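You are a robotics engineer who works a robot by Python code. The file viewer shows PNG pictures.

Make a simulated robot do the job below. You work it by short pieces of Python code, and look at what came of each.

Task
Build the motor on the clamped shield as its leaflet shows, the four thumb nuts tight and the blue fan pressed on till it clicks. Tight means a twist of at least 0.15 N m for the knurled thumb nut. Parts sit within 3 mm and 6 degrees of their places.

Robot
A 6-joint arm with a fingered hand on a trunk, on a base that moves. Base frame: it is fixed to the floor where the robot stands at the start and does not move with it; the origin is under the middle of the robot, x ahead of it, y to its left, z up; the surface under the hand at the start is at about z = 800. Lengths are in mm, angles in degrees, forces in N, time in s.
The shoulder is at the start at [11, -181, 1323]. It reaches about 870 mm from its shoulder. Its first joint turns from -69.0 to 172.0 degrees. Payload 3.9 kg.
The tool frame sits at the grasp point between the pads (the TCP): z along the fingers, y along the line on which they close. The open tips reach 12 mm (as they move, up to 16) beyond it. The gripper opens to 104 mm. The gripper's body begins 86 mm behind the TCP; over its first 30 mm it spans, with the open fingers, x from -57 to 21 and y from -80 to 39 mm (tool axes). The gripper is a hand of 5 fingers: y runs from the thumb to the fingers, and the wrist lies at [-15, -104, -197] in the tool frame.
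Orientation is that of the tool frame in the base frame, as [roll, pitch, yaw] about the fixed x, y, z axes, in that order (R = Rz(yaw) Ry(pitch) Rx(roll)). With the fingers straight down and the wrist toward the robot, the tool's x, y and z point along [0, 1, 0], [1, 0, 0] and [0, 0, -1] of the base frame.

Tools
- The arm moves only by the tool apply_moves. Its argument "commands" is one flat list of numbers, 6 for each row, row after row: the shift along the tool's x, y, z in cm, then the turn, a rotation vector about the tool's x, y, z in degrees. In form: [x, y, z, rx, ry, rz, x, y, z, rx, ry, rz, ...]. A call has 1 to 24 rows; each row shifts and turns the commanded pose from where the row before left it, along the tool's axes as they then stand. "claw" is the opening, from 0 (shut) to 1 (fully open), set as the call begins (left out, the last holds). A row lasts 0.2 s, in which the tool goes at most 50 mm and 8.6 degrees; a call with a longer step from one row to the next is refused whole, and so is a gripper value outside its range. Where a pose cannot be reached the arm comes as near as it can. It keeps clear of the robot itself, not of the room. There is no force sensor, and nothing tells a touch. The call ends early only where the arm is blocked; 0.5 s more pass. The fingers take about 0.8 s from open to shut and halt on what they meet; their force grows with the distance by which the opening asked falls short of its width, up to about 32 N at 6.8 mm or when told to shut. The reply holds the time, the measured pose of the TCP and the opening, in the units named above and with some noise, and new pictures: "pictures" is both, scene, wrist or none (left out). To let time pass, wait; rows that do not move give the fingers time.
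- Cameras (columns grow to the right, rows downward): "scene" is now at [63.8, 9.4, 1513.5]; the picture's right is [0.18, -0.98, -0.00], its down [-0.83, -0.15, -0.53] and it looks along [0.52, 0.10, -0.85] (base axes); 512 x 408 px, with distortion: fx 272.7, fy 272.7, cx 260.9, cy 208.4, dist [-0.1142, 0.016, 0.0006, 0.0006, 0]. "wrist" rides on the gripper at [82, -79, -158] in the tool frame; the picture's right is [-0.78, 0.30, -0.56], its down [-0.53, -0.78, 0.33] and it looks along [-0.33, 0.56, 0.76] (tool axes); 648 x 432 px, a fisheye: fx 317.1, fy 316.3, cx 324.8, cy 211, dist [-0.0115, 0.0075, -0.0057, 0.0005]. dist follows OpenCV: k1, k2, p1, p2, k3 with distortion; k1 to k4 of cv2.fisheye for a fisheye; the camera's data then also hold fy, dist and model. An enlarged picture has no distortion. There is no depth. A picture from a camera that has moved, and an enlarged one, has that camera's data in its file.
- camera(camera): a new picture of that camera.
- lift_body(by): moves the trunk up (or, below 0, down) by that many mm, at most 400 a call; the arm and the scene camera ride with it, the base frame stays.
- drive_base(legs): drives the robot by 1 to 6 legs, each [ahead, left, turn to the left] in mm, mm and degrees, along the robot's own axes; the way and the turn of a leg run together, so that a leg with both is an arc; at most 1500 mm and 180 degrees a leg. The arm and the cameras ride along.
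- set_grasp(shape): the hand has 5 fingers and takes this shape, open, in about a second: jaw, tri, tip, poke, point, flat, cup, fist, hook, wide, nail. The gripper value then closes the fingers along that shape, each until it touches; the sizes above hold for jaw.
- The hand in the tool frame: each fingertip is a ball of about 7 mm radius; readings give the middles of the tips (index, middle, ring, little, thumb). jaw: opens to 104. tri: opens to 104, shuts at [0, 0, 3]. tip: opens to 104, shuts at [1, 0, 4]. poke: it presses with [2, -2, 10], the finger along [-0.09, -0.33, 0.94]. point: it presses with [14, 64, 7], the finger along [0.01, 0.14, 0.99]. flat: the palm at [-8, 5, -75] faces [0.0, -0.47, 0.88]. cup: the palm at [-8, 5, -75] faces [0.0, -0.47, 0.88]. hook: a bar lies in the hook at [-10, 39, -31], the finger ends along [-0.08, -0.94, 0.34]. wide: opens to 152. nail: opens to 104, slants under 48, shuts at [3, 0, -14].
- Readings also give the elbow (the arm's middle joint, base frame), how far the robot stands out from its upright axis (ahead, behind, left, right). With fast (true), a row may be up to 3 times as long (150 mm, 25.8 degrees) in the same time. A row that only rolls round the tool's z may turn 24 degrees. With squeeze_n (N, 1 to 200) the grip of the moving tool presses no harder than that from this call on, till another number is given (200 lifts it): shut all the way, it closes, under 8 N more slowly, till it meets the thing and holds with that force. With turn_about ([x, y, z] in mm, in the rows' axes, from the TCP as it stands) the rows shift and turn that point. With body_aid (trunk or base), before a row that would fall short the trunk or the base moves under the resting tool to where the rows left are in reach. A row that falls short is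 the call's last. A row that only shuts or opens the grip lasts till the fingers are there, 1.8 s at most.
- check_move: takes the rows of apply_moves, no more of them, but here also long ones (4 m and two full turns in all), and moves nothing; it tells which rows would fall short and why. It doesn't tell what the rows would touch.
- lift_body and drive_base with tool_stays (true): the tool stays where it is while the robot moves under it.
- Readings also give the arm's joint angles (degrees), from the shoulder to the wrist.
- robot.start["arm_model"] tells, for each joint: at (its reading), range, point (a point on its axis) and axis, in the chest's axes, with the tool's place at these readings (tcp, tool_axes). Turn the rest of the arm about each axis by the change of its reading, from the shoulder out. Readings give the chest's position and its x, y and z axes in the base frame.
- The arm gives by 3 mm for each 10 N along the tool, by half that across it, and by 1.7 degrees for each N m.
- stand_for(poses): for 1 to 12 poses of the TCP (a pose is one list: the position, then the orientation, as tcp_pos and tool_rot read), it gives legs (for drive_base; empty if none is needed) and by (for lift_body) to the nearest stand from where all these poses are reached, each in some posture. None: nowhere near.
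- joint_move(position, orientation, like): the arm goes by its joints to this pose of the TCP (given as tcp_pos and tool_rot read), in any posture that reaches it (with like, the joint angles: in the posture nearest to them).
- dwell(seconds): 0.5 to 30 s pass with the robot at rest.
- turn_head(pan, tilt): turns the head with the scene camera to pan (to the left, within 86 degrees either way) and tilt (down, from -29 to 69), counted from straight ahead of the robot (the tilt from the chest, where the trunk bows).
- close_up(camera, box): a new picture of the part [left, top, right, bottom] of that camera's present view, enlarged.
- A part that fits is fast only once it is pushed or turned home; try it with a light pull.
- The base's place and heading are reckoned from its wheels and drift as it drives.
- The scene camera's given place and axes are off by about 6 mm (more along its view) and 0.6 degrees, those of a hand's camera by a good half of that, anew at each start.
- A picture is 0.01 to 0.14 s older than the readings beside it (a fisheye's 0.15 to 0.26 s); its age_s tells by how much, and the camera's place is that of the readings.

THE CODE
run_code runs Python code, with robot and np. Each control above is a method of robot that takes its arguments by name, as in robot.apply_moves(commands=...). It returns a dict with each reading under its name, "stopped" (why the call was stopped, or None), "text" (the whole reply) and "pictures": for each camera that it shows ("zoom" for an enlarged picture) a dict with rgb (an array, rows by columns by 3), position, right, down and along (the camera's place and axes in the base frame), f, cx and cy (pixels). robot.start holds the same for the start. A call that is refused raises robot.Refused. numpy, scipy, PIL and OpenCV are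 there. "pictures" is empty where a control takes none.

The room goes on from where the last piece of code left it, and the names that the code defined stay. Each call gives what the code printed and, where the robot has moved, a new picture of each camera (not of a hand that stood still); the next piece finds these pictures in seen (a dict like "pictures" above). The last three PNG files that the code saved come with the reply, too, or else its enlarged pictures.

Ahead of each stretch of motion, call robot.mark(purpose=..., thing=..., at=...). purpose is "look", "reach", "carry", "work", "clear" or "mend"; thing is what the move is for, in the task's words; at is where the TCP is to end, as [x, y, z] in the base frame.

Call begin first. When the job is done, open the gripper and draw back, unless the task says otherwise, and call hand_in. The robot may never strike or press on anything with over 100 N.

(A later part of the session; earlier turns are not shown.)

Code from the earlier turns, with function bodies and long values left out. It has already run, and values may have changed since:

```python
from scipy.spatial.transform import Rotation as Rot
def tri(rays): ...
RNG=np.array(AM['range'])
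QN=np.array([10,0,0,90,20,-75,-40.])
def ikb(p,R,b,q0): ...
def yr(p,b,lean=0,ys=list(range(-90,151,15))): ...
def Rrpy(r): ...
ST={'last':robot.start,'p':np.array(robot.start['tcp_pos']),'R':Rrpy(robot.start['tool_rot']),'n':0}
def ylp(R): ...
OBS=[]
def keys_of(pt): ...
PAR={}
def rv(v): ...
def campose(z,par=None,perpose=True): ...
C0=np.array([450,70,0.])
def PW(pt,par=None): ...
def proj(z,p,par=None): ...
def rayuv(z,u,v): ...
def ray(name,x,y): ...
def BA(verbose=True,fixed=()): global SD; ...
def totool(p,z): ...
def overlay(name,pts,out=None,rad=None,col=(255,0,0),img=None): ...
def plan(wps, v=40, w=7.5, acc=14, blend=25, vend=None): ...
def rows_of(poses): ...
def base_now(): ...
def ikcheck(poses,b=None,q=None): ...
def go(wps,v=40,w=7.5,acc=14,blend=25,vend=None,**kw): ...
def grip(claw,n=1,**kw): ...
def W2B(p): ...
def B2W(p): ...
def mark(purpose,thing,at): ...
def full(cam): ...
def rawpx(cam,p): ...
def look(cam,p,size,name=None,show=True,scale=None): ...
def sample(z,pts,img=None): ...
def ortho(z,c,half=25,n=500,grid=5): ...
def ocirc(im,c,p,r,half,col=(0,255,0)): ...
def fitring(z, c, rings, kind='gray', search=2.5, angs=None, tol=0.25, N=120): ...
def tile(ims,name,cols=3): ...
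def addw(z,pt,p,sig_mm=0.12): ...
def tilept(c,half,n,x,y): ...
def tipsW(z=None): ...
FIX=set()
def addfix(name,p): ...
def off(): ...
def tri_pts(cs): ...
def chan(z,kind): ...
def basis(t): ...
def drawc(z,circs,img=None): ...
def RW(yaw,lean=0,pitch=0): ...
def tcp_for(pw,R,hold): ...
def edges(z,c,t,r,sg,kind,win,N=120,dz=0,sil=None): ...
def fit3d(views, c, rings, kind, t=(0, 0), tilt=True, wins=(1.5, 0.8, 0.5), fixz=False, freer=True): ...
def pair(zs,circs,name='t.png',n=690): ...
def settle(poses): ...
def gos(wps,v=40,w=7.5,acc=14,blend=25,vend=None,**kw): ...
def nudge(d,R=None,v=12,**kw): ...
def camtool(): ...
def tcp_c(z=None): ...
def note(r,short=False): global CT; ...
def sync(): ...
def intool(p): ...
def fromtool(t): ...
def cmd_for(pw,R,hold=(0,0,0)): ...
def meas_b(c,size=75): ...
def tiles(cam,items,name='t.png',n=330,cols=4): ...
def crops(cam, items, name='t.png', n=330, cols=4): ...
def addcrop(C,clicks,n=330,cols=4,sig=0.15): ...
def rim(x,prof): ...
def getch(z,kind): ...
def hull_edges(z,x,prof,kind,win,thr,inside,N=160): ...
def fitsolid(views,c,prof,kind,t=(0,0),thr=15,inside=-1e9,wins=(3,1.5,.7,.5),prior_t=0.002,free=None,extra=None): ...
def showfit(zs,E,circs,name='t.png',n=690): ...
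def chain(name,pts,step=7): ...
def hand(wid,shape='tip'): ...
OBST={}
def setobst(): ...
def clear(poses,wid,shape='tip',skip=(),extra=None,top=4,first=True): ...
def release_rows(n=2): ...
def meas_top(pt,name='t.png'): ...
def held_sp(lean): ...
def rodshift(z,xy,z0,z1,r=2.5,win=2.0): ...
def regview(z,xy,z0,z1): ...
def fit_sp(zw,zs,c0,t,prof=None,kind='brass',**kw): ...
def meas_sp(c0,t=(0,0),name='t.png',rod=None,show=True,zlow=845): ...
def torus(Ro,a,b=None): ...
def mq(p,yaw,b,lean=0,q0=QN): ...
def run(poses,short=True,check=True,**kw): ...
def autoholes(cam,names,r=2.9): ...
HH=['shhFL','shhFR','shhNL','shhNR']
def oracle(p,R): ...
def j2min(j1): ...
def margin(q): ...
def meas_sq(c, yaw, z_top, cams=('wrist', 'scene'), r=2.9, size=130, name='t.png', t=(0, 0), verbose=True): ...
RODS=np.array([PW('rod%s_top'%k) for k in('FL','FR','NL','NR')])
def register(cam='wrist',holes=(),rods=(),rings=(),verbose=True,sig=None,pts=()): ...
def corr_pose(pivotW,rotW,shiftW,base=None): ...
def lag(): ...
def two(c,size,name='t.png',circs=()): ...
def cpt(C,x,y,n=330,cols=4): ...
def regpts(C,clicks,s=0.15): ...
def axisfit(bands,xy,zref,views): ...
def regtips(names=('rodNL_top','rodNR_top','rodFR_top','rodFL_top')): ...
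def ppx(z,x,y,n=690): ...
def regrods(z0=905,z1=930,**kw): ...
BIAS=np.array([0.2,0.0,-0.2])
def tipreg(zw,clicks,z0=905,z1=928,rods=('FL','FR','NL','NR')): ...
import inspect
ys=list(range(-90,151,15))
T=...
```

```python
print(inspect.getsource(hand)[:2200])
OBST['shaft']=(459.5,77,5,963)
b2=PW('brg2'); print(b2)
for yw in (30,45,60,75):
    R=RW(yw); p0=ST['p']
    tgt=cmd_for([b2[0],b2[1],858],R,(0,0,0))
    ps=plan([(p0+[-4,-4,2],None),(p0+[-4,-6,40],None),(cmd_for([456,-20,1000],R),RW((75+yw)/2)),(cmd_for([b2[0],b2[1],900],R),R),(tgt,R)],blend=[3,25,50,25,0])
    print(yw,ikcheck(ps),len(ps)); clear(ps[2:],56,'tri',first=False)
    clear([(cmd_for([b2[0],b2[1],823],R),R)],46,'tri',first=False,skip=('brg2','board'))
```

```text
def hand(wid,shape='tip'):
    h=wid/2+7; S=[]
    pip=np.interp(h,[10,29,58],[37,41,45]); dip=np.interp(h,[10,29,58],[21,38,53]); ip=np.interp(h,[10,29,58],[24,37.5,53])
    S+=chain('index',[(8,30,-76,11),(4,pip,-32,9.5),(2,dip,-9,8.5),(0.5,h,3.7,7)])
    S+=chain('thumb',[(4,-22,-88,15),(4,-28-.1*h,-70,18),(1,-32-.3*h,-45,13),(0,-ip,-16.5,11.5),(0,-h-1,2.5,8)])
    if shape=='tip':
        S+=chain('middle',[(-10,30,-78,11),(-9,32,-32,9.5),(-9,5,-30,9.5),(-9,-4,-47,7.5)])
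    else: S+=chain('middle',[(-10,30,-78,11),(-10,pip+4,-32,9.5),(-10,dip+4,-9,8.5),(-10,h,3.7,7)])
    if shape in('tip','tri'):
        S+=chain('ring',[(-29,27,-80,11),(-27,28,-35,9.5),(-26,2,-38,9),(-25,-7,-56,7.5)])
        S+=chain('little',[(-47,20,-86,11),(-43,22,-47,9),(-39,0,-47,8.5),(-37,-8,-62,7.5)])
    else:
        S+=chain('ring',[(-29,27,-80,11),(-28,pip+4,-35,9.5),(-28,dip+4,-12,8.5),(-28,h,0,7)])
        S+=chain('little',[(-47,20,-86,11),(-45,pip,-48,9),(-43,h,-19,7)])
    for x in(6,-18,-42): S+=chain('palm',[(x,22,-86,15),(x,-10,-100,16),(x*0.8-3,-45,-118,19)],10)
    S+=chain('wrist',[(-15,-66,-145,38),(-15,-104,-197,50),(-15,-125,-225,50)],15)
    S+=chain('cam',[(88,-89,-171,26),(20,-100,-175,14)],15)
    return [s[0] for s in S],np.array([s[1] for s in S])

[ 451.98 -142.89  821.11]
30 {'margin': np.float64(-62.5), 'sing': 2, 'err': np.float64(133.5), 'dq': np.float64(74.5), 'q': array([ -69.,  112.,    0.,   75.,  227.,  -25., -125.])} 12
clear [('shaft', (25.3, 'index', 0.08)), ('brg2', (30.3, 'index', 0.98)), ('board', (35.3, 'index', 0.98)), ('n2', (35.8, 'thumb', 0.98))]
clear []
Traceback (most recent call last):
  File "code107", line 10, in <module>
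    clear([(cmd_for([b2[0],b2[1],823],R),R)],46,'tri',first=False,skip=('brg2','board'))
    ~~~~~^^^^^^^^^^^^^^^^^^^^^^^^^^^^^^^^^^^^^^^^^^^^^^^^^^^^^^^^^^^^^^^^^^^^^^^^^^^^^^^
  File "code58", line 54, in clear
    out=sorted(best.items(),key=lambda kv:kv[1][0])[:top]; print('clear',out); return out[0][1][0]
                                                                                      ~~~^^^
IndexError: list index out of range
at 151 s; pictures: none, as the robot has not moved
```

```python
print(RNG)
b=base_now()
for z in (822,900,990):
  for y in (75,0,-70,-143,-200,-260):
    out=[]
    for yw in (-45,-15,15,45,75,90):
        q,e,s=ikb(W2B([455,y,z]),RW(yw),b,QN); out.append('%s m%d s%d'%(np.round(q[[0,1,3,4,5,6]]).astype(int).tolist(),margin(q),s) if e<.5 else '--')
    print(z,y,' | '.join(out))
```

```text
[[ -66.  170.]
 [ -23.  147.]
 [   0.    0.]
 [   2.  144.]
 [-164.  164.]
 [-115.  115.]
 [-172.  172.]]
822 75 [-4, -1, 99, -33, -76, 63] m-2 s96 | [-10, 7, 106, -14, -65, 36] m4 s91 | [-13, 19, 110, 14, -59, 8] m16 s87 | [-10, 31, 107, 45, -60, -25] m27 s79 | [-1, 34, 98, 65, -75, -58] m32 s86 | [5, 32, 92, 68, -86, -73] m29 s86
822 0 [-8, 13, 101, -20, -76, 66] m10 s95 | [-15, 23, 107, -2, -61, 43] m20 s90 | [-19, 36, 107, 26, -49, 14] m31 s81 | [-16, 46, 103, 60, -49, -28] m41 s67 | [-4, 45, 92, 79, -69, -66] m43 s74 | [3, 42, 85, 79, -83, -81] m32 s72
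822 -70 [-13, 27, 101, -9, -72, 71] m23 s90 | [-21, 38, 104, 8, -52, 51] m32 s82 | [-25, 50, 102, 36, -36, 16] m40 s60 | [-19, 57, 95, 79, -41, -38] m46 s53 | [-4, 52, 82, 90, -69, -76] m46 s61 | [5, 48, 75, 86, -83, -91] m31 s58
822 -143 [-18, 40, 97, 2, -64, 77] m35 s81 | [-28, 52, 97, 15, -40, 57] m38 s60 | [-31, 61, 94, 53, -25, 10] m35 s37 | [-19, 64, 83, 99, -42, -56] m47 s52 | [2, 55, 66, 95, -75, -90] m40 s47 | [13, 50, 56, 86, -89, -104] m26 s40
822 -200 [-22, 49, 91, 9, -56, 80] m42 s72 | [-31, 58, 90, 22, -30, 57] m34 s45 | [-31, 67, 86, 76, -21, -10] m35 s27 | [-12, 64, 68, 107, -50, -70] m53 s46 | [16, 54, 43, 90, -84, -103] m31 s25 | --
822 -260 [-24, 55, 83, 16, -47, 79] m42 s62 | [-31, 62, 81, 35, -23, 47] m34 s33 | [-23, 68, 71, 103, -28, -39] m42 s34 | [5, 60, 44, 103, -64, -85] m42 s26 | -- | --
900 75 [-1, -1, 111, -32, -89, 54] m-2 s91 | [-7, 9, 119, -11, -80, 33] m6 s78 | [-12, 27, 122, 18, -71, 15] m21 s65 | [-12, 42, 119, 48, -64, -12] m24 s62 | [-3, 44, 110, 72, -76, -47] m33 s67 | [4, 41, 104, 76, -87, -62] m27 s72
900 0 [-6, 17, 114, -16, -90, 62] m14 s78 | [-16, 33, 120, 5, -73, 48] m24 s61 | [-25, 53, 120, 29, -51, 31] m24 s45 | [-25, 66, 115, 65, -40, -10] m29 s39 | [-9, 60, 104, 88, -65, -55] m40 s52 | [0, 54, 98, 89, -81, -70] m34 s59
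900 -70 [-14, 36, 114, 0, -85, 74] m29 s60 | [-31, 59, 117, 14, -56, 69] m27 s31 | -- | [-47, 106, 99, 159, -11, -77] m4 s4 | [-12, 69, 94, 103, -61, -69] m50 s41 | [-1, 61, 88, 98, -80, -81] m34 s50
900 -143 [-28, 60, 111, 14, -70, 92] m33 s32 | -- | -- | -- | [-9, 71, 79, 110, -68, -82] m47 s38 | [3, 63, 73, 100, -86, -93] m28 s43
900 -200 -- | -- | -- | [-36, 90, 77, 146, -37, -80] m17 s13 | [0, 67, 64, 107, -79, -91] m36 s35 | [14, 60, 55, 94, -95, -104] m19 s33
900 -260 -- | -- | -- | [-17, 77, 63, 126, -55, -78] m37 s27 | [28, 60, 32, 85, -95, -109] m20 s10 | --
990 75 [8, -1, 121, -34, -104, 45] m2 s77 | [0, 12, 130, -7, -98, 30] m11 s54 | [-9, 40, 134, 26, -81, 27] m10 s36 | [-15, 65, 129, 57, -57, 6] m14 s24 | [-2, 60, 120, 83, -72, -35] m24 s42 | [6, 53, 114, 87, -87, -51] m28 s53
990 0 [0, 22, 125, -11, -107, 59] m7 s53 | [-18, 53, 133, 18, -82, 63] m11 s20 | -- | -- | [-22, 95, 111, 119, -42, -57] m32 s5 | [-2, 71, 106, 103, -75, -63] m37 s36
990 -70 [-18, 59, 128, 18, -93, 89] m16 s15 | -- | -- | -- | -- | [-8, 81, 96, 117, -71, -78] m43 s24
990 -143 -- | -- | -- | -- | -- | [-6, 81, 82, 120, -80, -89] m35 s24
990 -200 -- | -- | -- | -- | [-23, 93, 71, 140, -67, -95] m23 s7 | [5, 75, 68, 111, -93, -96] m22 s28
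990 -260 -- | -- | -- | -- | [8, 75, 55, 110, -91, -94] m24 s22 | [30, 65, 43, 87, -109, -109] m5 s18
at 151 s; pictures: none, as the robot has not moved
```

```python
import time
t0=time.time()
PTS=[((452,-143,822),0),((438,-260,822),0),((438,-260,880),0),((543,-200,832),20),((543,-260,832),20),((543,-260,880),20),((493,-260,880),20),((450,-70,970),0),((480,-70,970),20),((458,75,990),0),((458,75,915),0),((418,115,915),20),((418,115,970),20),((498,115,970),20),((498,35,970),20),((418,35,970),20)]
YS=[0,15,30,45,60,75,90]
res=[]
for x in (-60,-20,20,50):
  for y in (120,170,220,270):
    for h in (0,10,20,30):
        b=(x,y,h,25)
        M=np.array([[mq(p,yw,b,l) for yw in YS] for p,l in PTS])
        res.append((M.max(1).min(),M.min(0).max(),b,M))
    if time.time()-t0>100: break
res.sort(key=lambda r:-(r[0]+max(r[1],-20)))
for r in res[:8]: print(r[:3], r[3].min(0))
print(res[0][3]); print(time.time()-t0)
```

```text
(np.float64(13.0), np.float64(-1.0), (-60, 120, 20, 25)) [-10.  -1. -99. -99. -99. -99. -99.]
(np.float64(3.0), np.float64(1.0), (-60, 170, 20, 25)) [  1. -99. -99. -99. -99. -99. -99.]
(np.float64(9.0), np.float64(-9.0), (20, 220, 10, 25)) [ -9. -99. -99. -99. -99. -99. -99.]
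(np.float64(7.0), np.float64(-11.0), (50, 170, 10, 25)) [-99. -99. -11. -99. -99. -99. -99.]
(np.float64(11.0), np.float64(-16.0), (-20, 170, 10, 25)) [-16. -99. -99. -99. -99. -99. -99.]
(np.float64(9.0), np.float64(-14.0), (20, 170, 10, 25)) [-23. -14. -99. -99. -99. -99. -99.]
(np.float64(14.0), np.float64(-99.0), (-20, 120, 20, 25)) [-99. -99. -99. -99. -99. -99. -99.]
(np.float64(14.0), np.float64(-99.0), (50, 220, 10, 25)) [-99. -99. -99. -99. -99. -99. -99.]
[[ 26.  31.  27.  26.  28.  27.  23.]
 [ 21.  15.  14.  18.  19.  15.   7.]
 [ 10.   6.   6.  13.  16.  16.  15.]
 [ 18.  15.  -7. -99. -99. -99. -99.]
 [ 13.  -1. -99. -99. -99. -99. -99.]
 [ 17.  13. -99. -99. -99. -99. -99.]
 [ 12.  17.  13.  -1. -99. -99. -99.]
 [ 23.  21.  19.  19.  20.  23.  26.]
 [ 24.  24.  25.  26.  27.  14.   2.]
 [ -4.   1.   8.  15.  21.  17.  11.]
 [ -6.  -1.   5.  11.  17.  21.  19.]
 [-10.  -1.   7.  14.  19.  16.   7.]
 [ -9.   1.  10.  17.  19.  11.   2.]
 [  5.  12.  19.  23.  21.  13.   7.]
 [ 19.  27.  33.  32.  23.  13.   4.]
 [ 11.  20.  23.  29.  28.  16.   4.]]
79.4831154346466
at 151 s; pictures: none, as the robot has not moved
```

```python
PTS=[((452,-143,822),0),((438,-260,822),0),((438,-260,880),0),((543,-200,832),12),((543,-260,832),12),((543,-260,880),12),((493,-260,832),12),((450,-70,970),0),((480,-70,970),12),((458,75,1000),0),((458,75,920),0),((418,115,915),12),((418,115,970),12),((498,115,970),12),((498,35,970),12),((418,35,970),12)]
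for b in [(-40,140,18,0),(-30,170,15,0),(-30,120,20,0),(-10,180,12,0)]:
    M=np.array([[mq(p,yw,b,l) for yw in YS] for p,l in PTS]); print(b)
    for (p,l),m in zip(PTS,M): print('   ',p,m.astype(int))
print(ST['last']['stands out'])
```

```text
(-40, 140, 18, 0)
    (452, -143, 822) [31 32 26 25 28 27 25]
    (438, -260, 822) [17 12 11 18 18 16 12]
    (438, -260, 880) [-99 -99  -5   1  10  14  15]
    (543, -200, 832) [ 24  22  18   8 -99 -99 -99]
    (543, -260, 832) [ 19  16   7 -99 -99 -99 -99]
    (543, -260, 880) [ 19  19  14   1 -99 -99 -99]
    (493, -260, 832) [ 15  17  17  10 -99 -99 -99]
    (450, -70, 970) [17 13 10  9 12 17 22]
    (480, -70, 970) [18 16 17 20 24 21  7]
    (458, 75, 1000) [-6  1  9 16 16 13  7]
    (458, 75, 920) [-8 -2  5 12 18 22 15]
    (418, 115, 915) [-17  -8   0   8  14  14   6]
    (418, 115, 970) [-16  -7   3  12  14   8   1]
    (498, 115, 970) [ 0  7 14 19 17 11  4]
    (498, 35, 970) [16 23 30 28 22 14  4]
    (418, 35, 970) [ 6 13 15 19 25 19  8]
(-30, 170, 15, 0)
    (452, -143, 822) [32 30 26 26 28 26 23]
    (438, -260, 822) [17 12 14 19 17 13  6]
    (438, -260, 880) [-99  -5  -4   8  13  15  13]
    (543, -200, 832) [ 24  21  15  -4 -99 -99 -99]
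    (543, -260, 832) [ 18  13 -99 -99 -99 -99 -99]
    (543, -260, 880) [ 20  17  10 -99 -99 -99 -99]
    (493, -260, 832) [ 16  18  14   2 -99 -99 -99]
    (450, -70, 970) [16 12  9  9 13 18 22]
    (480, -70, 970) [17 16 18 21 24 18  5]
    (458, 75, 1000) [-5  3 11 16 16 12  6]
    (458, 75, 920) [-7 -1  6 13 20 21 13]
    (418, 115, 915) [-15  -6   2  10  16  13   4]
    (418, 115, 970) [-15  -5   5  14  14   7  -1]
    (498, 115, 970) [ 0  8 15 20 16  9  2]
    (498, 35, 970) [17 25 31 28 21 12  2]
    (418, 35, 970) [10 13 15 20 24 18  6]
(-30, 120, 20, 0)
    (452, -143, 822) [29 33 27 23 26 27 26]
    (438, -260, 822) [14  9  6 11 18 17 16]
    (438, -260, 880) [-99 -99 -99 -99   1  10  14]
    (543, -200, 832) [ 24  22  21  16   4 -99 -99]
    (543, -260, 832) [ 18  18  14   1 -99 -99 -99]
    (543, -260, 880) [ 17  18  17  12 -99 -99 -99]
    (493, -260, 832) [ 13  13  18  15   8 -99 -99]
    (450, -70, 970) [15 11  6  2  6 12 18]
    (480, -70, 970) [15 12 12 16 20 24 12]
    (458, 75, 1000) [-9 -3  5 14 15 13  8]
    (458, 75, 920) [-11  -6   1   9  16  21  15]
    (418, 115, 915) [-20 -12  -4   5  11  15   7]
    (418, 115, 970) [-21 -11  -1   8  14   9   1]
    (498, 115, 970) [-3  4 11 17 17 11  4]
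    (498, 35, 970) [13 21 28 29 24 15  5]
    (418, 35, 970) [ 1 11 13 16 21 21 10]
(-10, 180, 12, 0)
    (452, -143, 822) [31 31 27 27 29 27 25]
    (438, -260, 822) [18 14 15 20 18 14  8]
    (438, -260, 880) [-6 -6  0 10 14 16 14]
    (543, -200, 832) [ 25  23  17   3 -99 -99 -99]
    (543, -260, 832) [ 19  15  -5 -99 -99 -99 -99]
    (543, -260, 880) [ 21  19  11 -99 -99 -99 -99]
    (493, -260, 832) [ 17  19  15   4 -99 -99 -99]
    (450, -70, 970) [16 13 10 11 14 19 23]
    (480, -70, 970) [18 17 19 22 25 16  3]
    (458, 75, 1000) [-10  -2   7  14  13   9   3]
    (458, 75, 920) [-12  -5   2  10  16  18  11]
    (418, 115, 915) [-19 -10  -2   6  12  10   2]
    (418, 115, 970) [-20  -9   1  10  11   4  -4]
    (498, 115, 970) [-4  3 11 16 13  7 -1]
    (498, 35, 970) [14 22 29 25 19 10  0]
    (418, 35, 970) [ 6 11 14 18 23 16  4]
[471.0, 299.0, 284.0, 465.0]
at 151 s; pictures: none, as the robot has not moved
```

```python
p0=ST['p'].copy(); e=p0+[-6,-12,58]
mark('clear','rotor',e)
ps=settle(plan([(p0+[-4,-4,1],None),(p0+[-5,-6,25],None),(e,None)],v=25,acc=5,vend=12,blend=[3,12,0]))
print(ikcheck(ps)); run(ps,short=False)
regrods()
zw,zs=two(np.array([458,75,935.]),110,circs=[(np.array([458.1,75.4,909.3]),8),(np.array([458.1,75.4,944]),6),(np.array([458.1,75.4,962.5]),4.75)])
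```

```text
{'margin': np.float64(21.7), 'sing': 43, 'err': np.float64(0.0), 'dq': np.float64(5.3), 'q': array([  3.,  56.,   0., 122.,  81., -78., -30.])}
n 82 t 152.3 tcp [ 455.21   95.15 1015.03] ylp [74.81 -0.13  0.15] err [ 0.16 -1.63  0.23] rd [-0.85 -0.88 -0.1 ] [-0.18 -0.08 -0.13] w 57.5 i [9.3, 36.3, 4.1] t [-0.7, -37.1, 3.0] stop None
   q [5.8, 51.0, 0.0, 122.7, 77.4, -83.1, -29.7] tips [[-8.9, 36.0, 4.0], [-26.1, -6.9, -55.2], [-36.6, -7.6, -62.2]] base [1.3, 277.5, 14.7] chest [-28.0, 261.4, 1322.0]
reg scene [-0.02 -0.01 -0.02 -0.    0.01  0.01] res [-0.04  0.1  -0.01 -0.16  0.12  0.23 -0.03  0.01 -0.25 -0.2   0.52]
reg wrist [-0.29  1.28 -0.94 -0.05  0.    0.16] res [-0.13 -0.21 -0.17 -0.14 -0.01  0.27  0.06  0.14 -0.06  0.15]
at 152 s; pictures: scene, wrist, t.png
```

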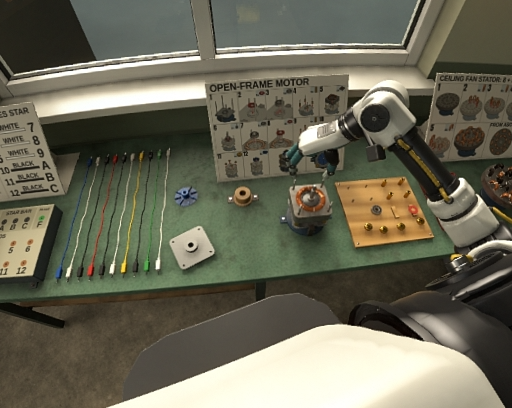

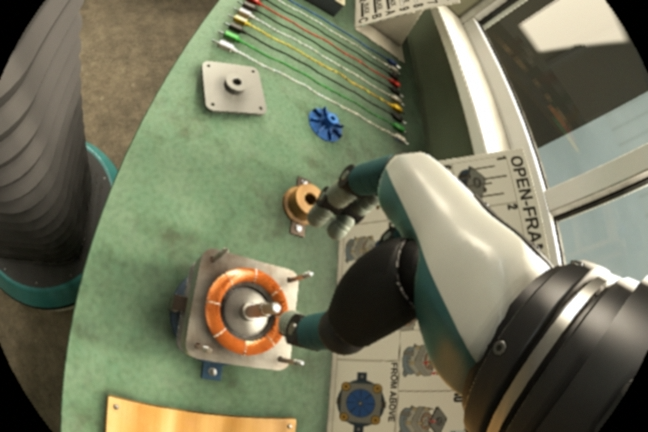

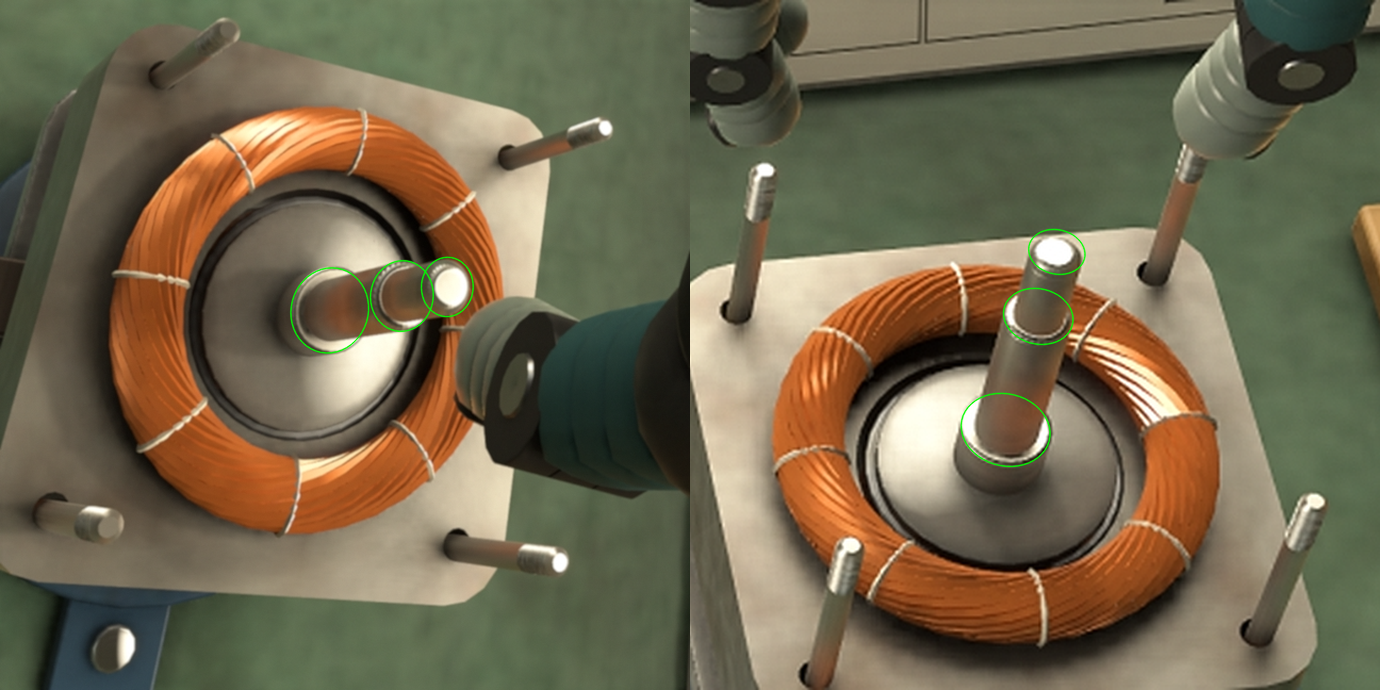

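```python
for nm,a,b in [('FL',(307,0),None)][:0]: pass
print('shaft top',tri([ppx(zw,451.5,286),ppx(zs,1053,252)]))
for k,a,b in [('FL',(605,128),(765,171)),('FR',(560,561),None),('NR',(110,525),(1315,501)),('NL',(229,30),(850,545))]:
    if b: print(k,tri([ppx(zw,*a),ppx(zs,*b)]),PW('rod%s_top'%k))
axisfit([(916,928,6),(928,941,6),(948,958,4.75)],np.array([458.1,75.4]),930,[zw,zs])
print(PAR['s:2'],C0,FIX)
```

```text
shaft top (array([459.22,  75.64, 961.23]), [0.26, 0.26])
FL (array([498.44, 115.6 , 939.42]), [0.34, 0.34]) [498.04 115.54 939.68]
NR (array([418.66,  35.34, 938.72]), [0.22, 0.22]) [418.07  35.36 939.68]
NL (array([418.38, 115.7 , 939.17]), [0.26, 0.26]) [418.02 115.46 939.68]
   wrist 916 6 0.05 40.9
   wrist 928 6 0.05 210.0
   wrist 948 4.75 -0.05 26.5
   scene 916 6 0.2 72.5
   scene 928 6 0.1 25.8
   scene 948 4.75 0.05 24.7
axis at 930 [457.95  75.31] tilt [-0.24  0.11] res [ 0.16 -0.27  0.11 -0.16  0.26 -0.1 ]
[ 1.06 -1.12  0.06] [450.  70.   0.] {'xy:fix_t3', 'z:fix_t3', 'xy:fix_i3', 'z:fix_i3'}
at 152 s; pictures: none, as the robot has not moved
```

```python
PAR['xy:shaft']=np.array([457.85,75.45]); PAR['z:shaft']=np.array([961.9]); print(keys_of('shaft'))
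OBST['shaft']=(457.9,75.4,6,962)
b2=PW('brg2')
mark('reach','bearing',W2B([b2[0],b2[1],823]))
r=robot.drive_base(legs=[[-78,-119,3.3]])
ST['stand']=3; PAR['s:3']=PAR['s:2'].copy(); note(r); sync()
C=crops('scene',[(h,9) for h in HH]+[('rod%s_top'%k,9) for k in('FL','FR','NL','NR')]+[('shaft',12),('brg2',25),('w2',25),('sp3',14)],'t.png')
```

```text
('xy:shaft', 'z:shaft')
n 83 t 153.9 tcp [ 421.37  -19.9  1015.03] ylp [78.22 -0.21  0.02] err [ -33.68 -116.67    0.23] rd [ -31.75 -115.68    1.5 ] [-0.07 -0.2   3.27] w 57.5 i [9.3, 36.3, 4.1] t [-0.7, -37.1, 3.0] stop None
   q [6.1, 50.5, 0.0, 123.0, 76.9, -83.7, -29.4] tips [[-8.9, 36.0, 4.0], [-26.1, -6.9, -55.2], [-36.6, -7.6, -62.2]] base [-39.7, 130.7, 17.9] chest [-67.8, 114.9, 1322.7]
at 154 s; pictures: scene, wrist, t.png
```

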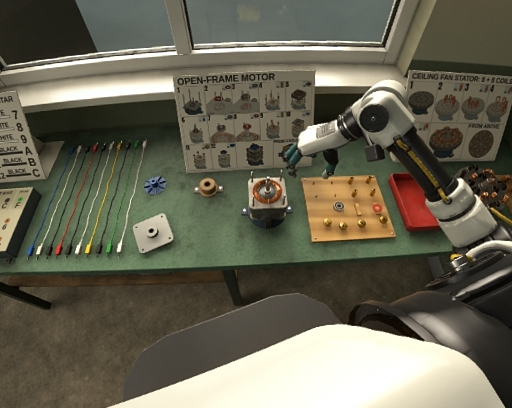

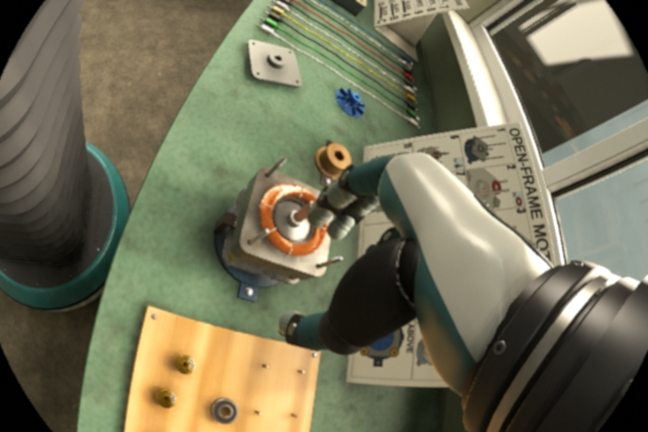

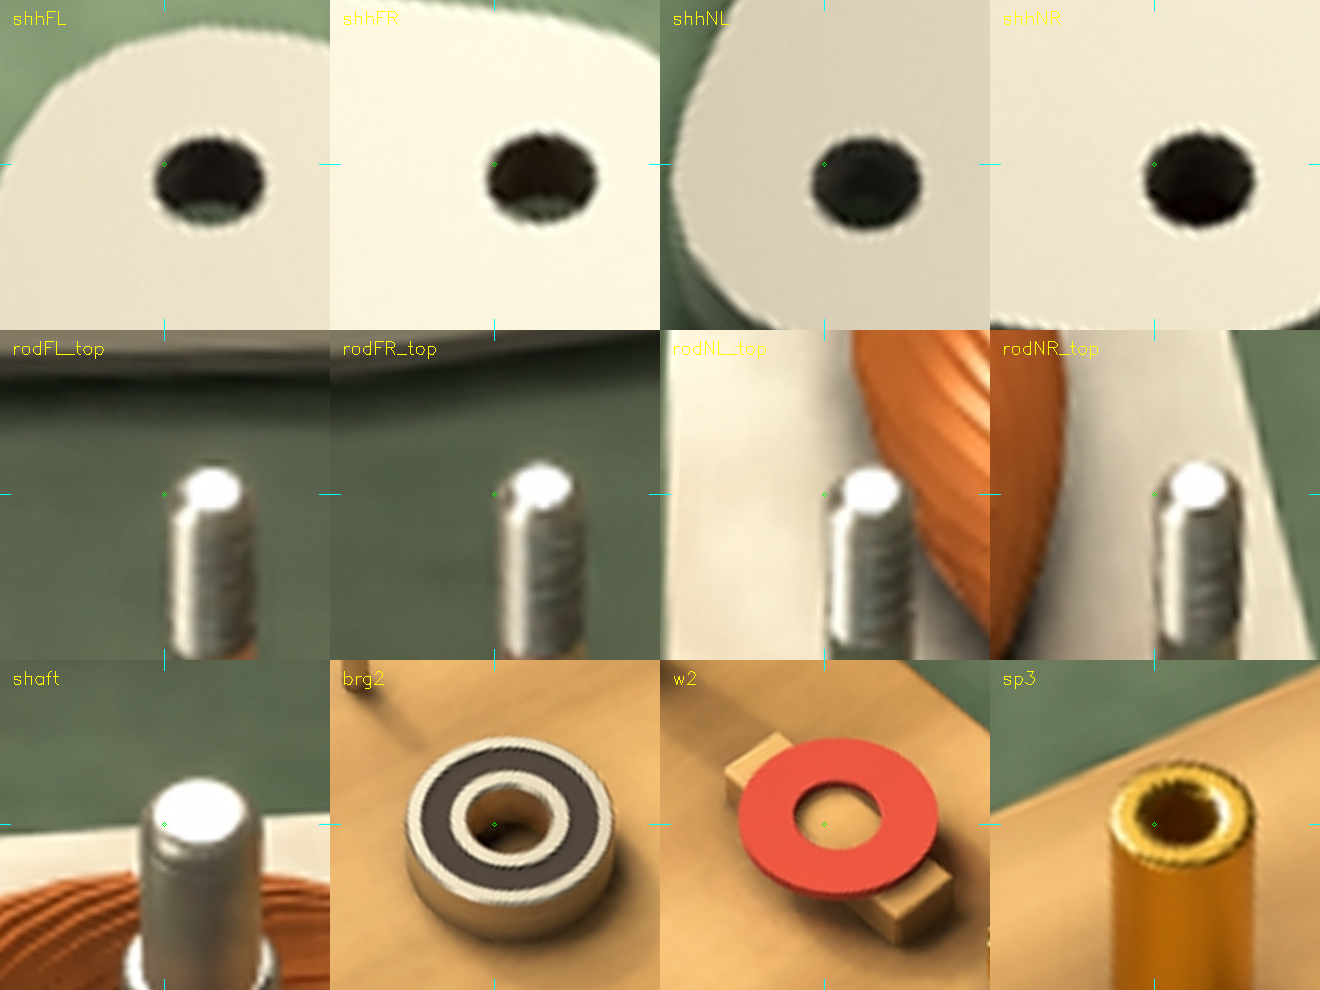

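```python
addcrop(C,[(210,180),(542,177),(866,184),(1198,180),(213,489),(542,485),(871,490),(1198,485),(510,820),(838,818),(1182,814)])
Cs=C
C=crops('wrist',[(h,9) for h in HH]+[('rod%s_top'%k,9) for k in('FL','FR','NL','NR')]+[('shaft',12),('brg2',25),('n1',20),('n2',20)],'t.png')
```

```text
at 154 s; pictures: t.png
```

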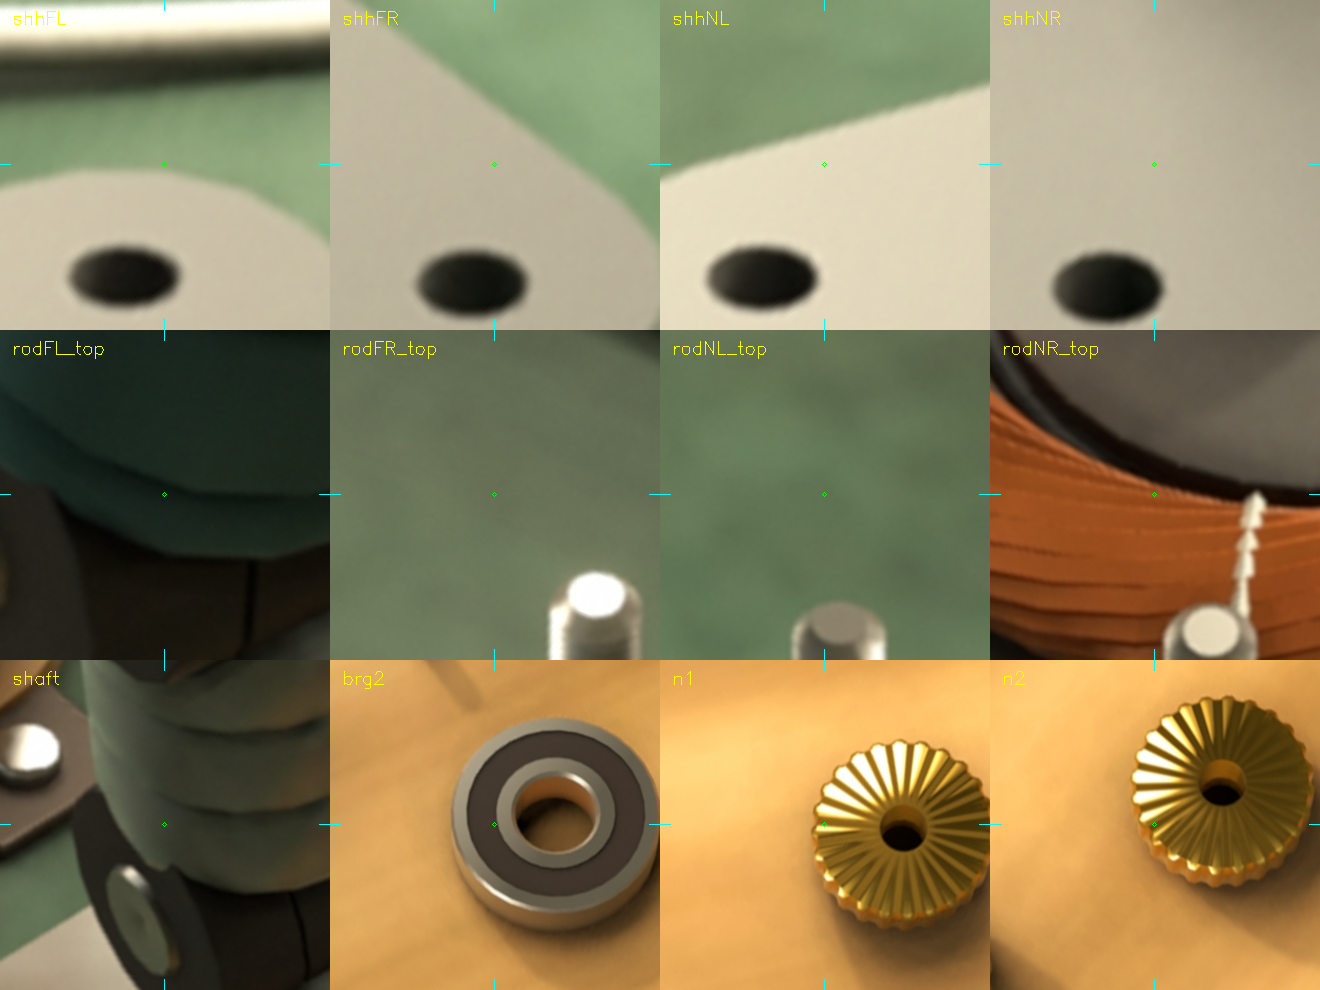

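```python
del OBS[-11:]
R=RW(75); tgt=cmd_for([b2[0],b2[1],850],R,(0,0,0))
ps=settle(plan([(cmd_for([b2[0]-8,b2[1]+25,930],R),R),(tgt,R)],v=42,vend=12,blend=[50,0]))
print(ikcheck(ps)); clear(ps,46,'tri')
run(ps,claw=0.44,short=False)
C=crops('scene',[(h,9) for h in HH]+[('rod%s_top'%k,9) for k in('FL','FR','NL','NR')]+[('shaft',12),('brg2',25),('n1',20),('n2',20)],'t.png')
Cw=crops('wrist',[('rod%s_top'%k,9) for k in('FR','NL','NR')]+[('brg2',25),('n1',20),('n2',20),('n3',20),('sp7',14)],'u.png')
```

```text
{'margin': np.float64(22.2), 'sing': 42, 'err': np.float64(0.0), 'dq': np.float64(7.6), 'q': array([ -2.,  50.,   0.,  90.,  82., -69., -63.])}
clear [('brg2', (20.8, 'index', 0.95)), ('board', (27.3, 'index', 0.98)), ('sp7', (42.9, 'thumb', 0.95)), ('n3', (47.4, 'thumb', 0.95))]
n 84 t 156.1 tcp [ 454.24 -137.19  850.4 ] ylp [75.28  0.17 -0.05] err [3.74 4.58 0.2 ] rd [3.1  4.27 0.6 ] [0.09 0.15 0.34] w 45.2 i [7.7, 30.3, 4.2] t [0.0, -30.8, 2.9] stop None
   q [0.1, 48.3, 0.0, 90.3, 80.5, -71.1, -62.6] tips [[-9.6, 29.8, 4.3], [-26.1, -6.9, -55.2], [-36.6, -7.6, -62.2]] base [-39.6, 131.0, 17.8] chest [-66.8, 119.7, 1323.5]
at 156 s; pictures: scene, wrist, t.png, u.png
```

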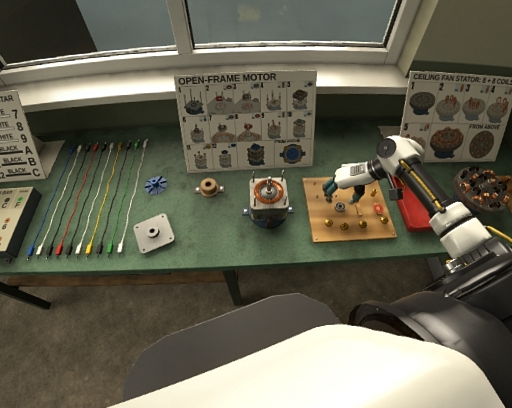

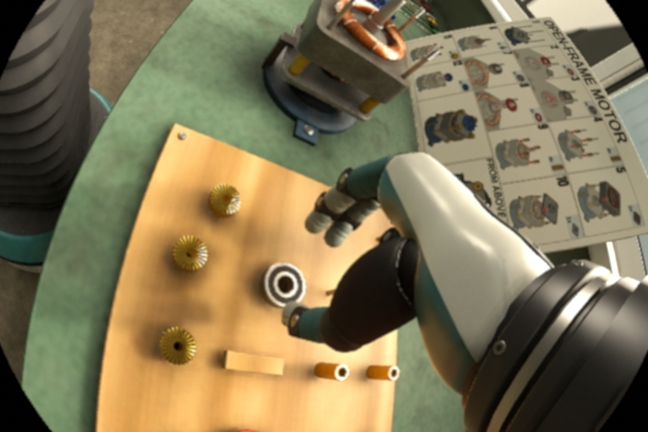

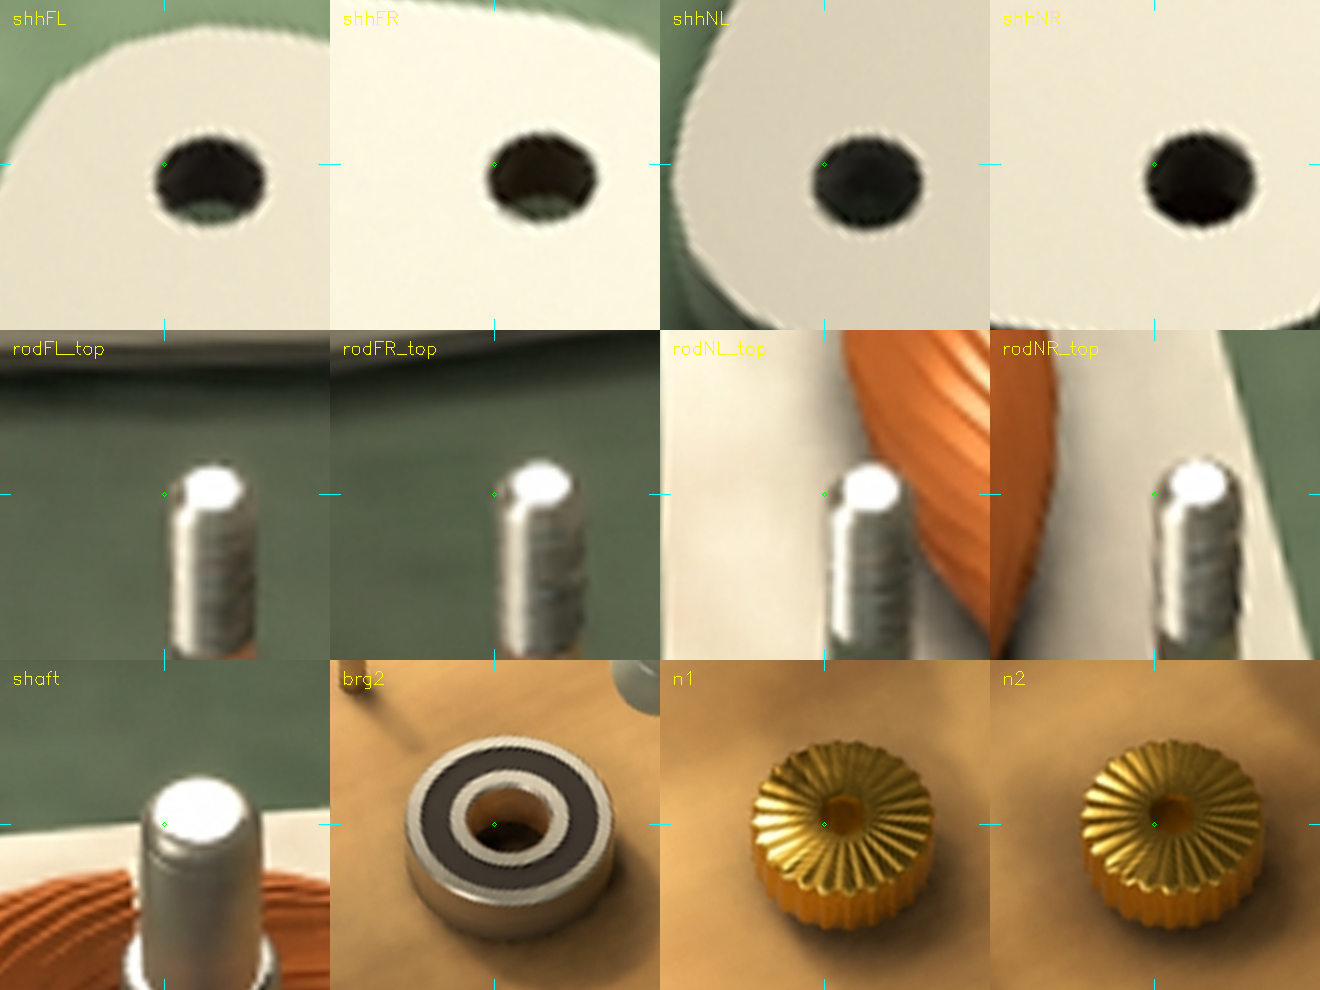

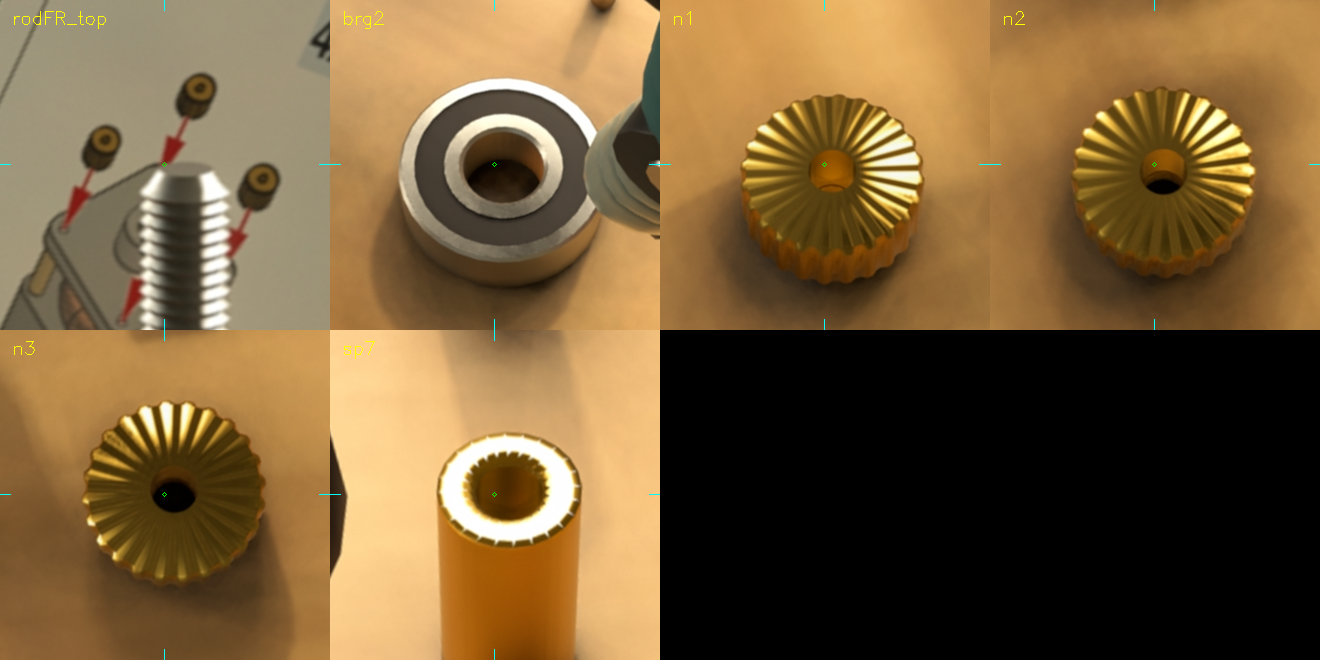

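```python
addcrop(C,[(210,180),(542,177),(867,183),(1199,179),(213,488),(541,484),(871,488),(1198,483),(510,819),(843,817),(1171,816)])
addcrop(Cw,[(185,170),(503,167),(831,171),(1163,171),(174,489),(510,490)])
BA(False,FIX); setobst()
rd=np.array(ST['last']['tcp_pos']); ST['p']=0.5*(ST['pm']+rd)-BIAS; ST['R']=Rot.from_matrix([ST['Rm'],Rrpy(ST['last']['tool_rot'])]).mean().as_matrix()
print(PAR['p:wrist:84'],PAR['p:scene:84'])
for k in ['rodFL_top','rodFR_top','rodNL_top','rodNR_top','brg2','w2','sp3','sp7','sp8','n1']: print(k,PW(k))
pt,z,u=cpt(C,199,809); o,d=rayuv(z,*u); print('shaft',o+d*(962-o[2])/d[2])
zw,zs,cw,tw=meas_b(PW('brg2')); print(tipsW())
```

```text
BA rms 64.42 worst [('w_a', 'rodNR_top', np.float64(698.1)), ('s_a', 'sp1', np.float64(438.6)), ('w_a', 'rodNL_top', np.float64(410.9)), ('s_a', 'rodNR_top', np.float64(359.2))]
   m:scene [-21.65  10.89  15.67   0.88   1.52  -0.75] +- [1.25 1.11 1.85 0.06 0.09 0.11]
   m:wrist [-0.19 -3.52 -9.58 -0.54  0.16  0.24] +- [0.72 0.7  1.15 0.08 0.08 0.11]
   s:1 [ 2.25 -5.63  0.12] +- [0.59 0.59 0.06]
   s:2 [ 11.99 -41.55   0.06] +- [0.78 0.8  0.07]
   s:3 [ 4.36  2.66 -0.17] +- [0.58 0.59 0.07]
[-0.6  -0.19 -0.97 -0.26  0.01  0.08] [ 0.11  0.04 -1.57 -0.2   0.15  0.01]
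rodFL_top [492.54 112.69 940.49]
rodFR_top [492.42  33.58 940.49]
rodNL_top [413.4  114.19 940.49]
rodNR_top [413.    35.32 940.49]
brg2 [ 444.75 -144.49  825.37]
w2 [ 430.86 -260.77  824.11]
sp3 [ 533.   -198.9   841.03]
sp7 [ 485.75 -201.08  841.03]
sp8 [ 485.87 -261.23  841.03]
n1 [391.27 -98.37 827.91]
shaft [458.94  72.77 962.  ]
bearing [ 444.38 -144.58  826.45] [-1.23 -0.27] [ 8.87 13.35] 0.93 [0.07, 0.07] tool [ 10.49 -13.21  23.97]
[[ 457.71 -103.59  846.63]
 [ 474.3  -108.54  846.47]
 [ 480.95 -148.31  905.91]
 [ 490.94 -151.71  912.87]
 [ 449.37 -164.6   847.9 ]]
at 156 s; pictures: 890_zoom.png, 891_zoom.png
```

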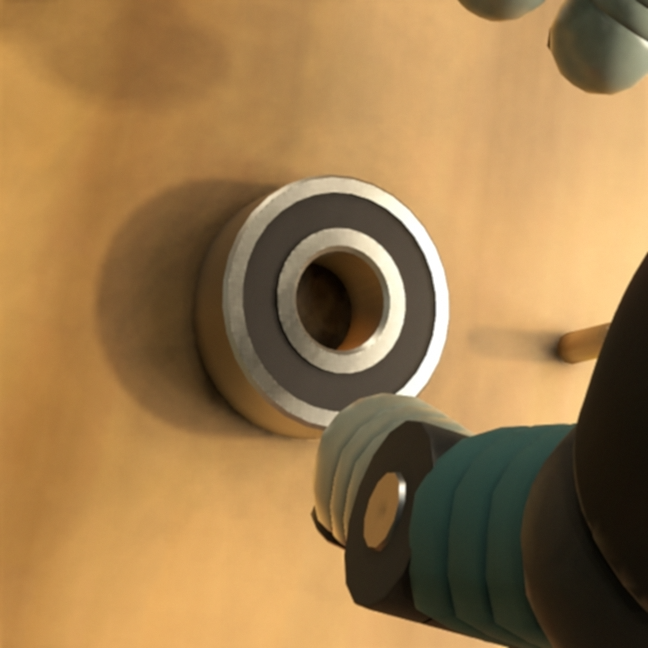

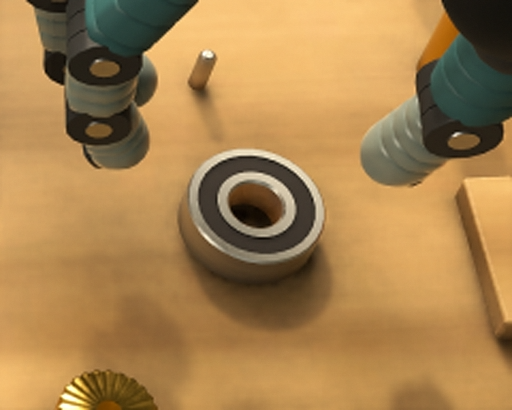

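```python
from collections import Counter
print(Counter(o[0] for o in OBS if not o[0][1].isdigit()))
bad=[o for o in OBS if o[0] in('w_a','s_a')]; print(len(bad),len(OBS),bad[:30])
OBS[:]=[o for o in OBS if o[0] not in('w_a','s_a')]
BA(False,FIX); BA(False,FIX)
for k in ['rodFL_top','rodFR_top','rodNL_top','rodNR_top','brg2','w2','sp3','sp7','sp8','n1','n2','n3','n4','hub','fan']+HH: print(k,PW(k))
print(RODS)
```

```text
Counter({'w_board': 17, 'w_b8': 11, 's_b8': 11, 's_base': 10, 's_b1': 10, 's_a': 9, 'w_st46': 9, 'w_rot': 9, 'w_base': 8, 'w_st8': 7, 'w_a': 6, 's_rotor': 6, 's_shield': 5, 's_rot': 5, 's_b3': 4, 's_b2': 4, 's_stator': 4, 's_st46': 4})
15 237 [('w_a', 317.1666666666667, 37.166666666666664, 'rodNL_top', 1.2), ('w_a', 283.1666666666667, 425.8333333333333, 'rodNR_top', 1.2), ('w_a', 159.16666666666666, 181.83333333333334, 'rodNL_b', 1.2), ('w_a', 109.83333333333333, 444.5, 'rodNR_b', 1.2), ('w_a', 348.5, 467.8333333333333, 'rodFR_b', 1.2), ('w_a', 185.16666666666666, 553.1666666666666, 'screwR', 1.5), ('s_a', 154.25, 129.75, 'rodFL_top', 1.0), ('s_a', 365.25, 221.75, 'rodNR_top', 1.0), ('s_a', 203.25, 260.25, 'rodNL_top', 1.0), ('s_a', 152.75, 243.25, 'rodFL_b', 1.0), ('s_a', 341.25, 329.25, 'rodNR_b', 1.0), ('s_a', 196.75, 366.25, 'rodNL_b', 1.0), ('s_a', 123.25, 345.25, 'screwL', 1.5), ('s_a', 449.25, 110.25, 'sp1', 1.0), ('s_a', 31.25, 373.25, 'sthFR', 1.0)]
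BA rms 0.44 worst [('w1_ba', 'sp1', np.float64(2.0)), ('s_b8', 'sp1', np.float64(1.8)), ('w_rot', 'sthFR', np.float64(1.7)), ('w_rot', 'rodFL_top', np.float64(1.6))]
   m:scene [-3.9   3.81  7.91  0.52 -0.1  -0.98] +- [1.22 1.03 1.83 0.06 0.09 0.11]
   m:wrist [ 5.04 -0.45 -1.89  0.01  0.08  0.1 ] +- [0.66 0.64 1.09 0.08 0.08 0.11]
   s:1 [ 0.93 -2.13  0.02] +- [0.59 0.59 0.06]
   s:2 [ 0.98 -1.49  0.06] +- [0.83 0.86 0.07]
   s:3 [0.6  0.72 0.13] +- [0.57 0.59 0.07]
BA rms 0.44 worst [('w1_ba', 'sp1', np.float64(2.0)), ('s_b8', 'sp1', np.float64(1.8)), ('w_rot', 'sthFR', np.float64(1.7)), ('w_rot', 'rodFL_top', np.float64(1.6))]
   m:scene [-3.9   3.81  7.91  0.52 -0.1  -0.98] +- [1.22 1.03 1.83 0.06 0.09 0.11]
   m:wrist [ 5.04 -0.45 -1.89  0.01  0.08  0.1 ] +- [0.66 0.64 1.09 0.08 0.08 0.11]
   s:1 [ 0.93 -2.13  0.02] +- [0.59 0.59 0.06]
   s:2 [ 0.98 -1.49  0.06] +- [0.83 0.86 0.07]
   s:3 [0.6  0.72 0.13] +- [0.57 0.59 0.07]
rodFL_top [497.56 115.28 939.64]
rodFR_top [497.71  35.29 939.64]
rodNL_top [417.63 115.16 939.64]
rodNR_top [417.72  35.14 939.64]
brg2 [ 451.69 -142.92  821.04]
w2 [ 438.24 -259.94  820.09]
sp3 [ 543.03 -199.68  837.15]
sp7 [ 493.1  -199.71  837.15]
sp8 [ 493.34 -259.86  837.15]
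n1 [397.18 -97.2  823.92]
n2 [ 383.21 -140.23  823.92]
n3 [ 386.83 -197.42  823.92]
n4 [ 396.46 -267.14  823.92]
hub [394.3  409.85 825.64]
fan [574.87 433.43 825.1 ]
shhFL [414.19 463.1  813.41]
shhFR [447.01 390.18 813.41]
shhNL [341.26 430.3  813.41]
shhNR [374.09 357.44 813.41]
[[498.04 115.54 939.68]
 [498.14  35.43 939.68]
 [418.02 115.46 939.68]
 [418.07  35.36 939.68]]
at 156 s; pictures: none, as the robot has not moved
```

```python
RODS=np.array([PW('rod%s_top'%k) for k in('FL','FR','NL','NR')]); AC=RODS.mean(0)[:2]; setobst(); print(AC)
PAR['xy:shaft']=AC+[-0.2,0]; PAR['z:shaft']=np.array([961.9])
pt,z,u=cpt(C,199,809); o,d=rayuv(z,*u); print('shaft',o+d*(961.9-o[2])/d[2])
print(PAR['p:wrist:84'],PAR['p:scene:84'])
zw,zs,cw,tw=meas_b(PW('brg2')); print(tipsW(), ST['p'],ylp(ST['R']))
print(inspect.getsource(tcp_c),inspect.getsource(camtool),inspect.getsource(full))
```

```text
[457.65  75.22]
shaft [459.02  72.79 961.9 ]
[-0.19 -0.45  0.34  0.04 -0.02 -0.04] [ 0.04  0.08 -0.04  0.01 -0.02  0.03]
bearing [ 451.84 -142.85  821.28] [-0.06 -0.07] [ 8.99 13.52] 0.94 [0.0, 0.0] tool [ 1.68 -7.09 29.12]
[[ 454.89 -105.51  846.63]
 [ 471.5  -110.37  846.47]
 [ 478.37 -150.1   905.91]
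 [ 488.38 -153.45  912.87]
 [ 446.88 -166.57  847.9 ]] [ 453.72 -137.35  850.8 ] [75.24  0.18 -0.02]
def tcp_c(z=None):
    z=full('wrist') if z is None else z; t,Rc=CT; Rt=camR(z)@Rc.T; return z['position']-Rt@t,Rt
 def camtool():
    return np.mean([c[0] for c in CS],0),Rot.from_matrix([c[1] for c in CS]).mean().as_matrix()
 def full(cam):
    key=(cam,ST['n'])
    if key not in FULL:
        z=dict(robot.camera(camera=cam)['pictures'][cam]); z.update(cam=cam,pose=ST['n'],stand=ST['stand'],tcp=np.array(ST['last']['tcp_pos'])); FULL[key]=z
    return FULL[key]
at 156 s; pictures: 892_zoom.png, 893_zoom.png
```

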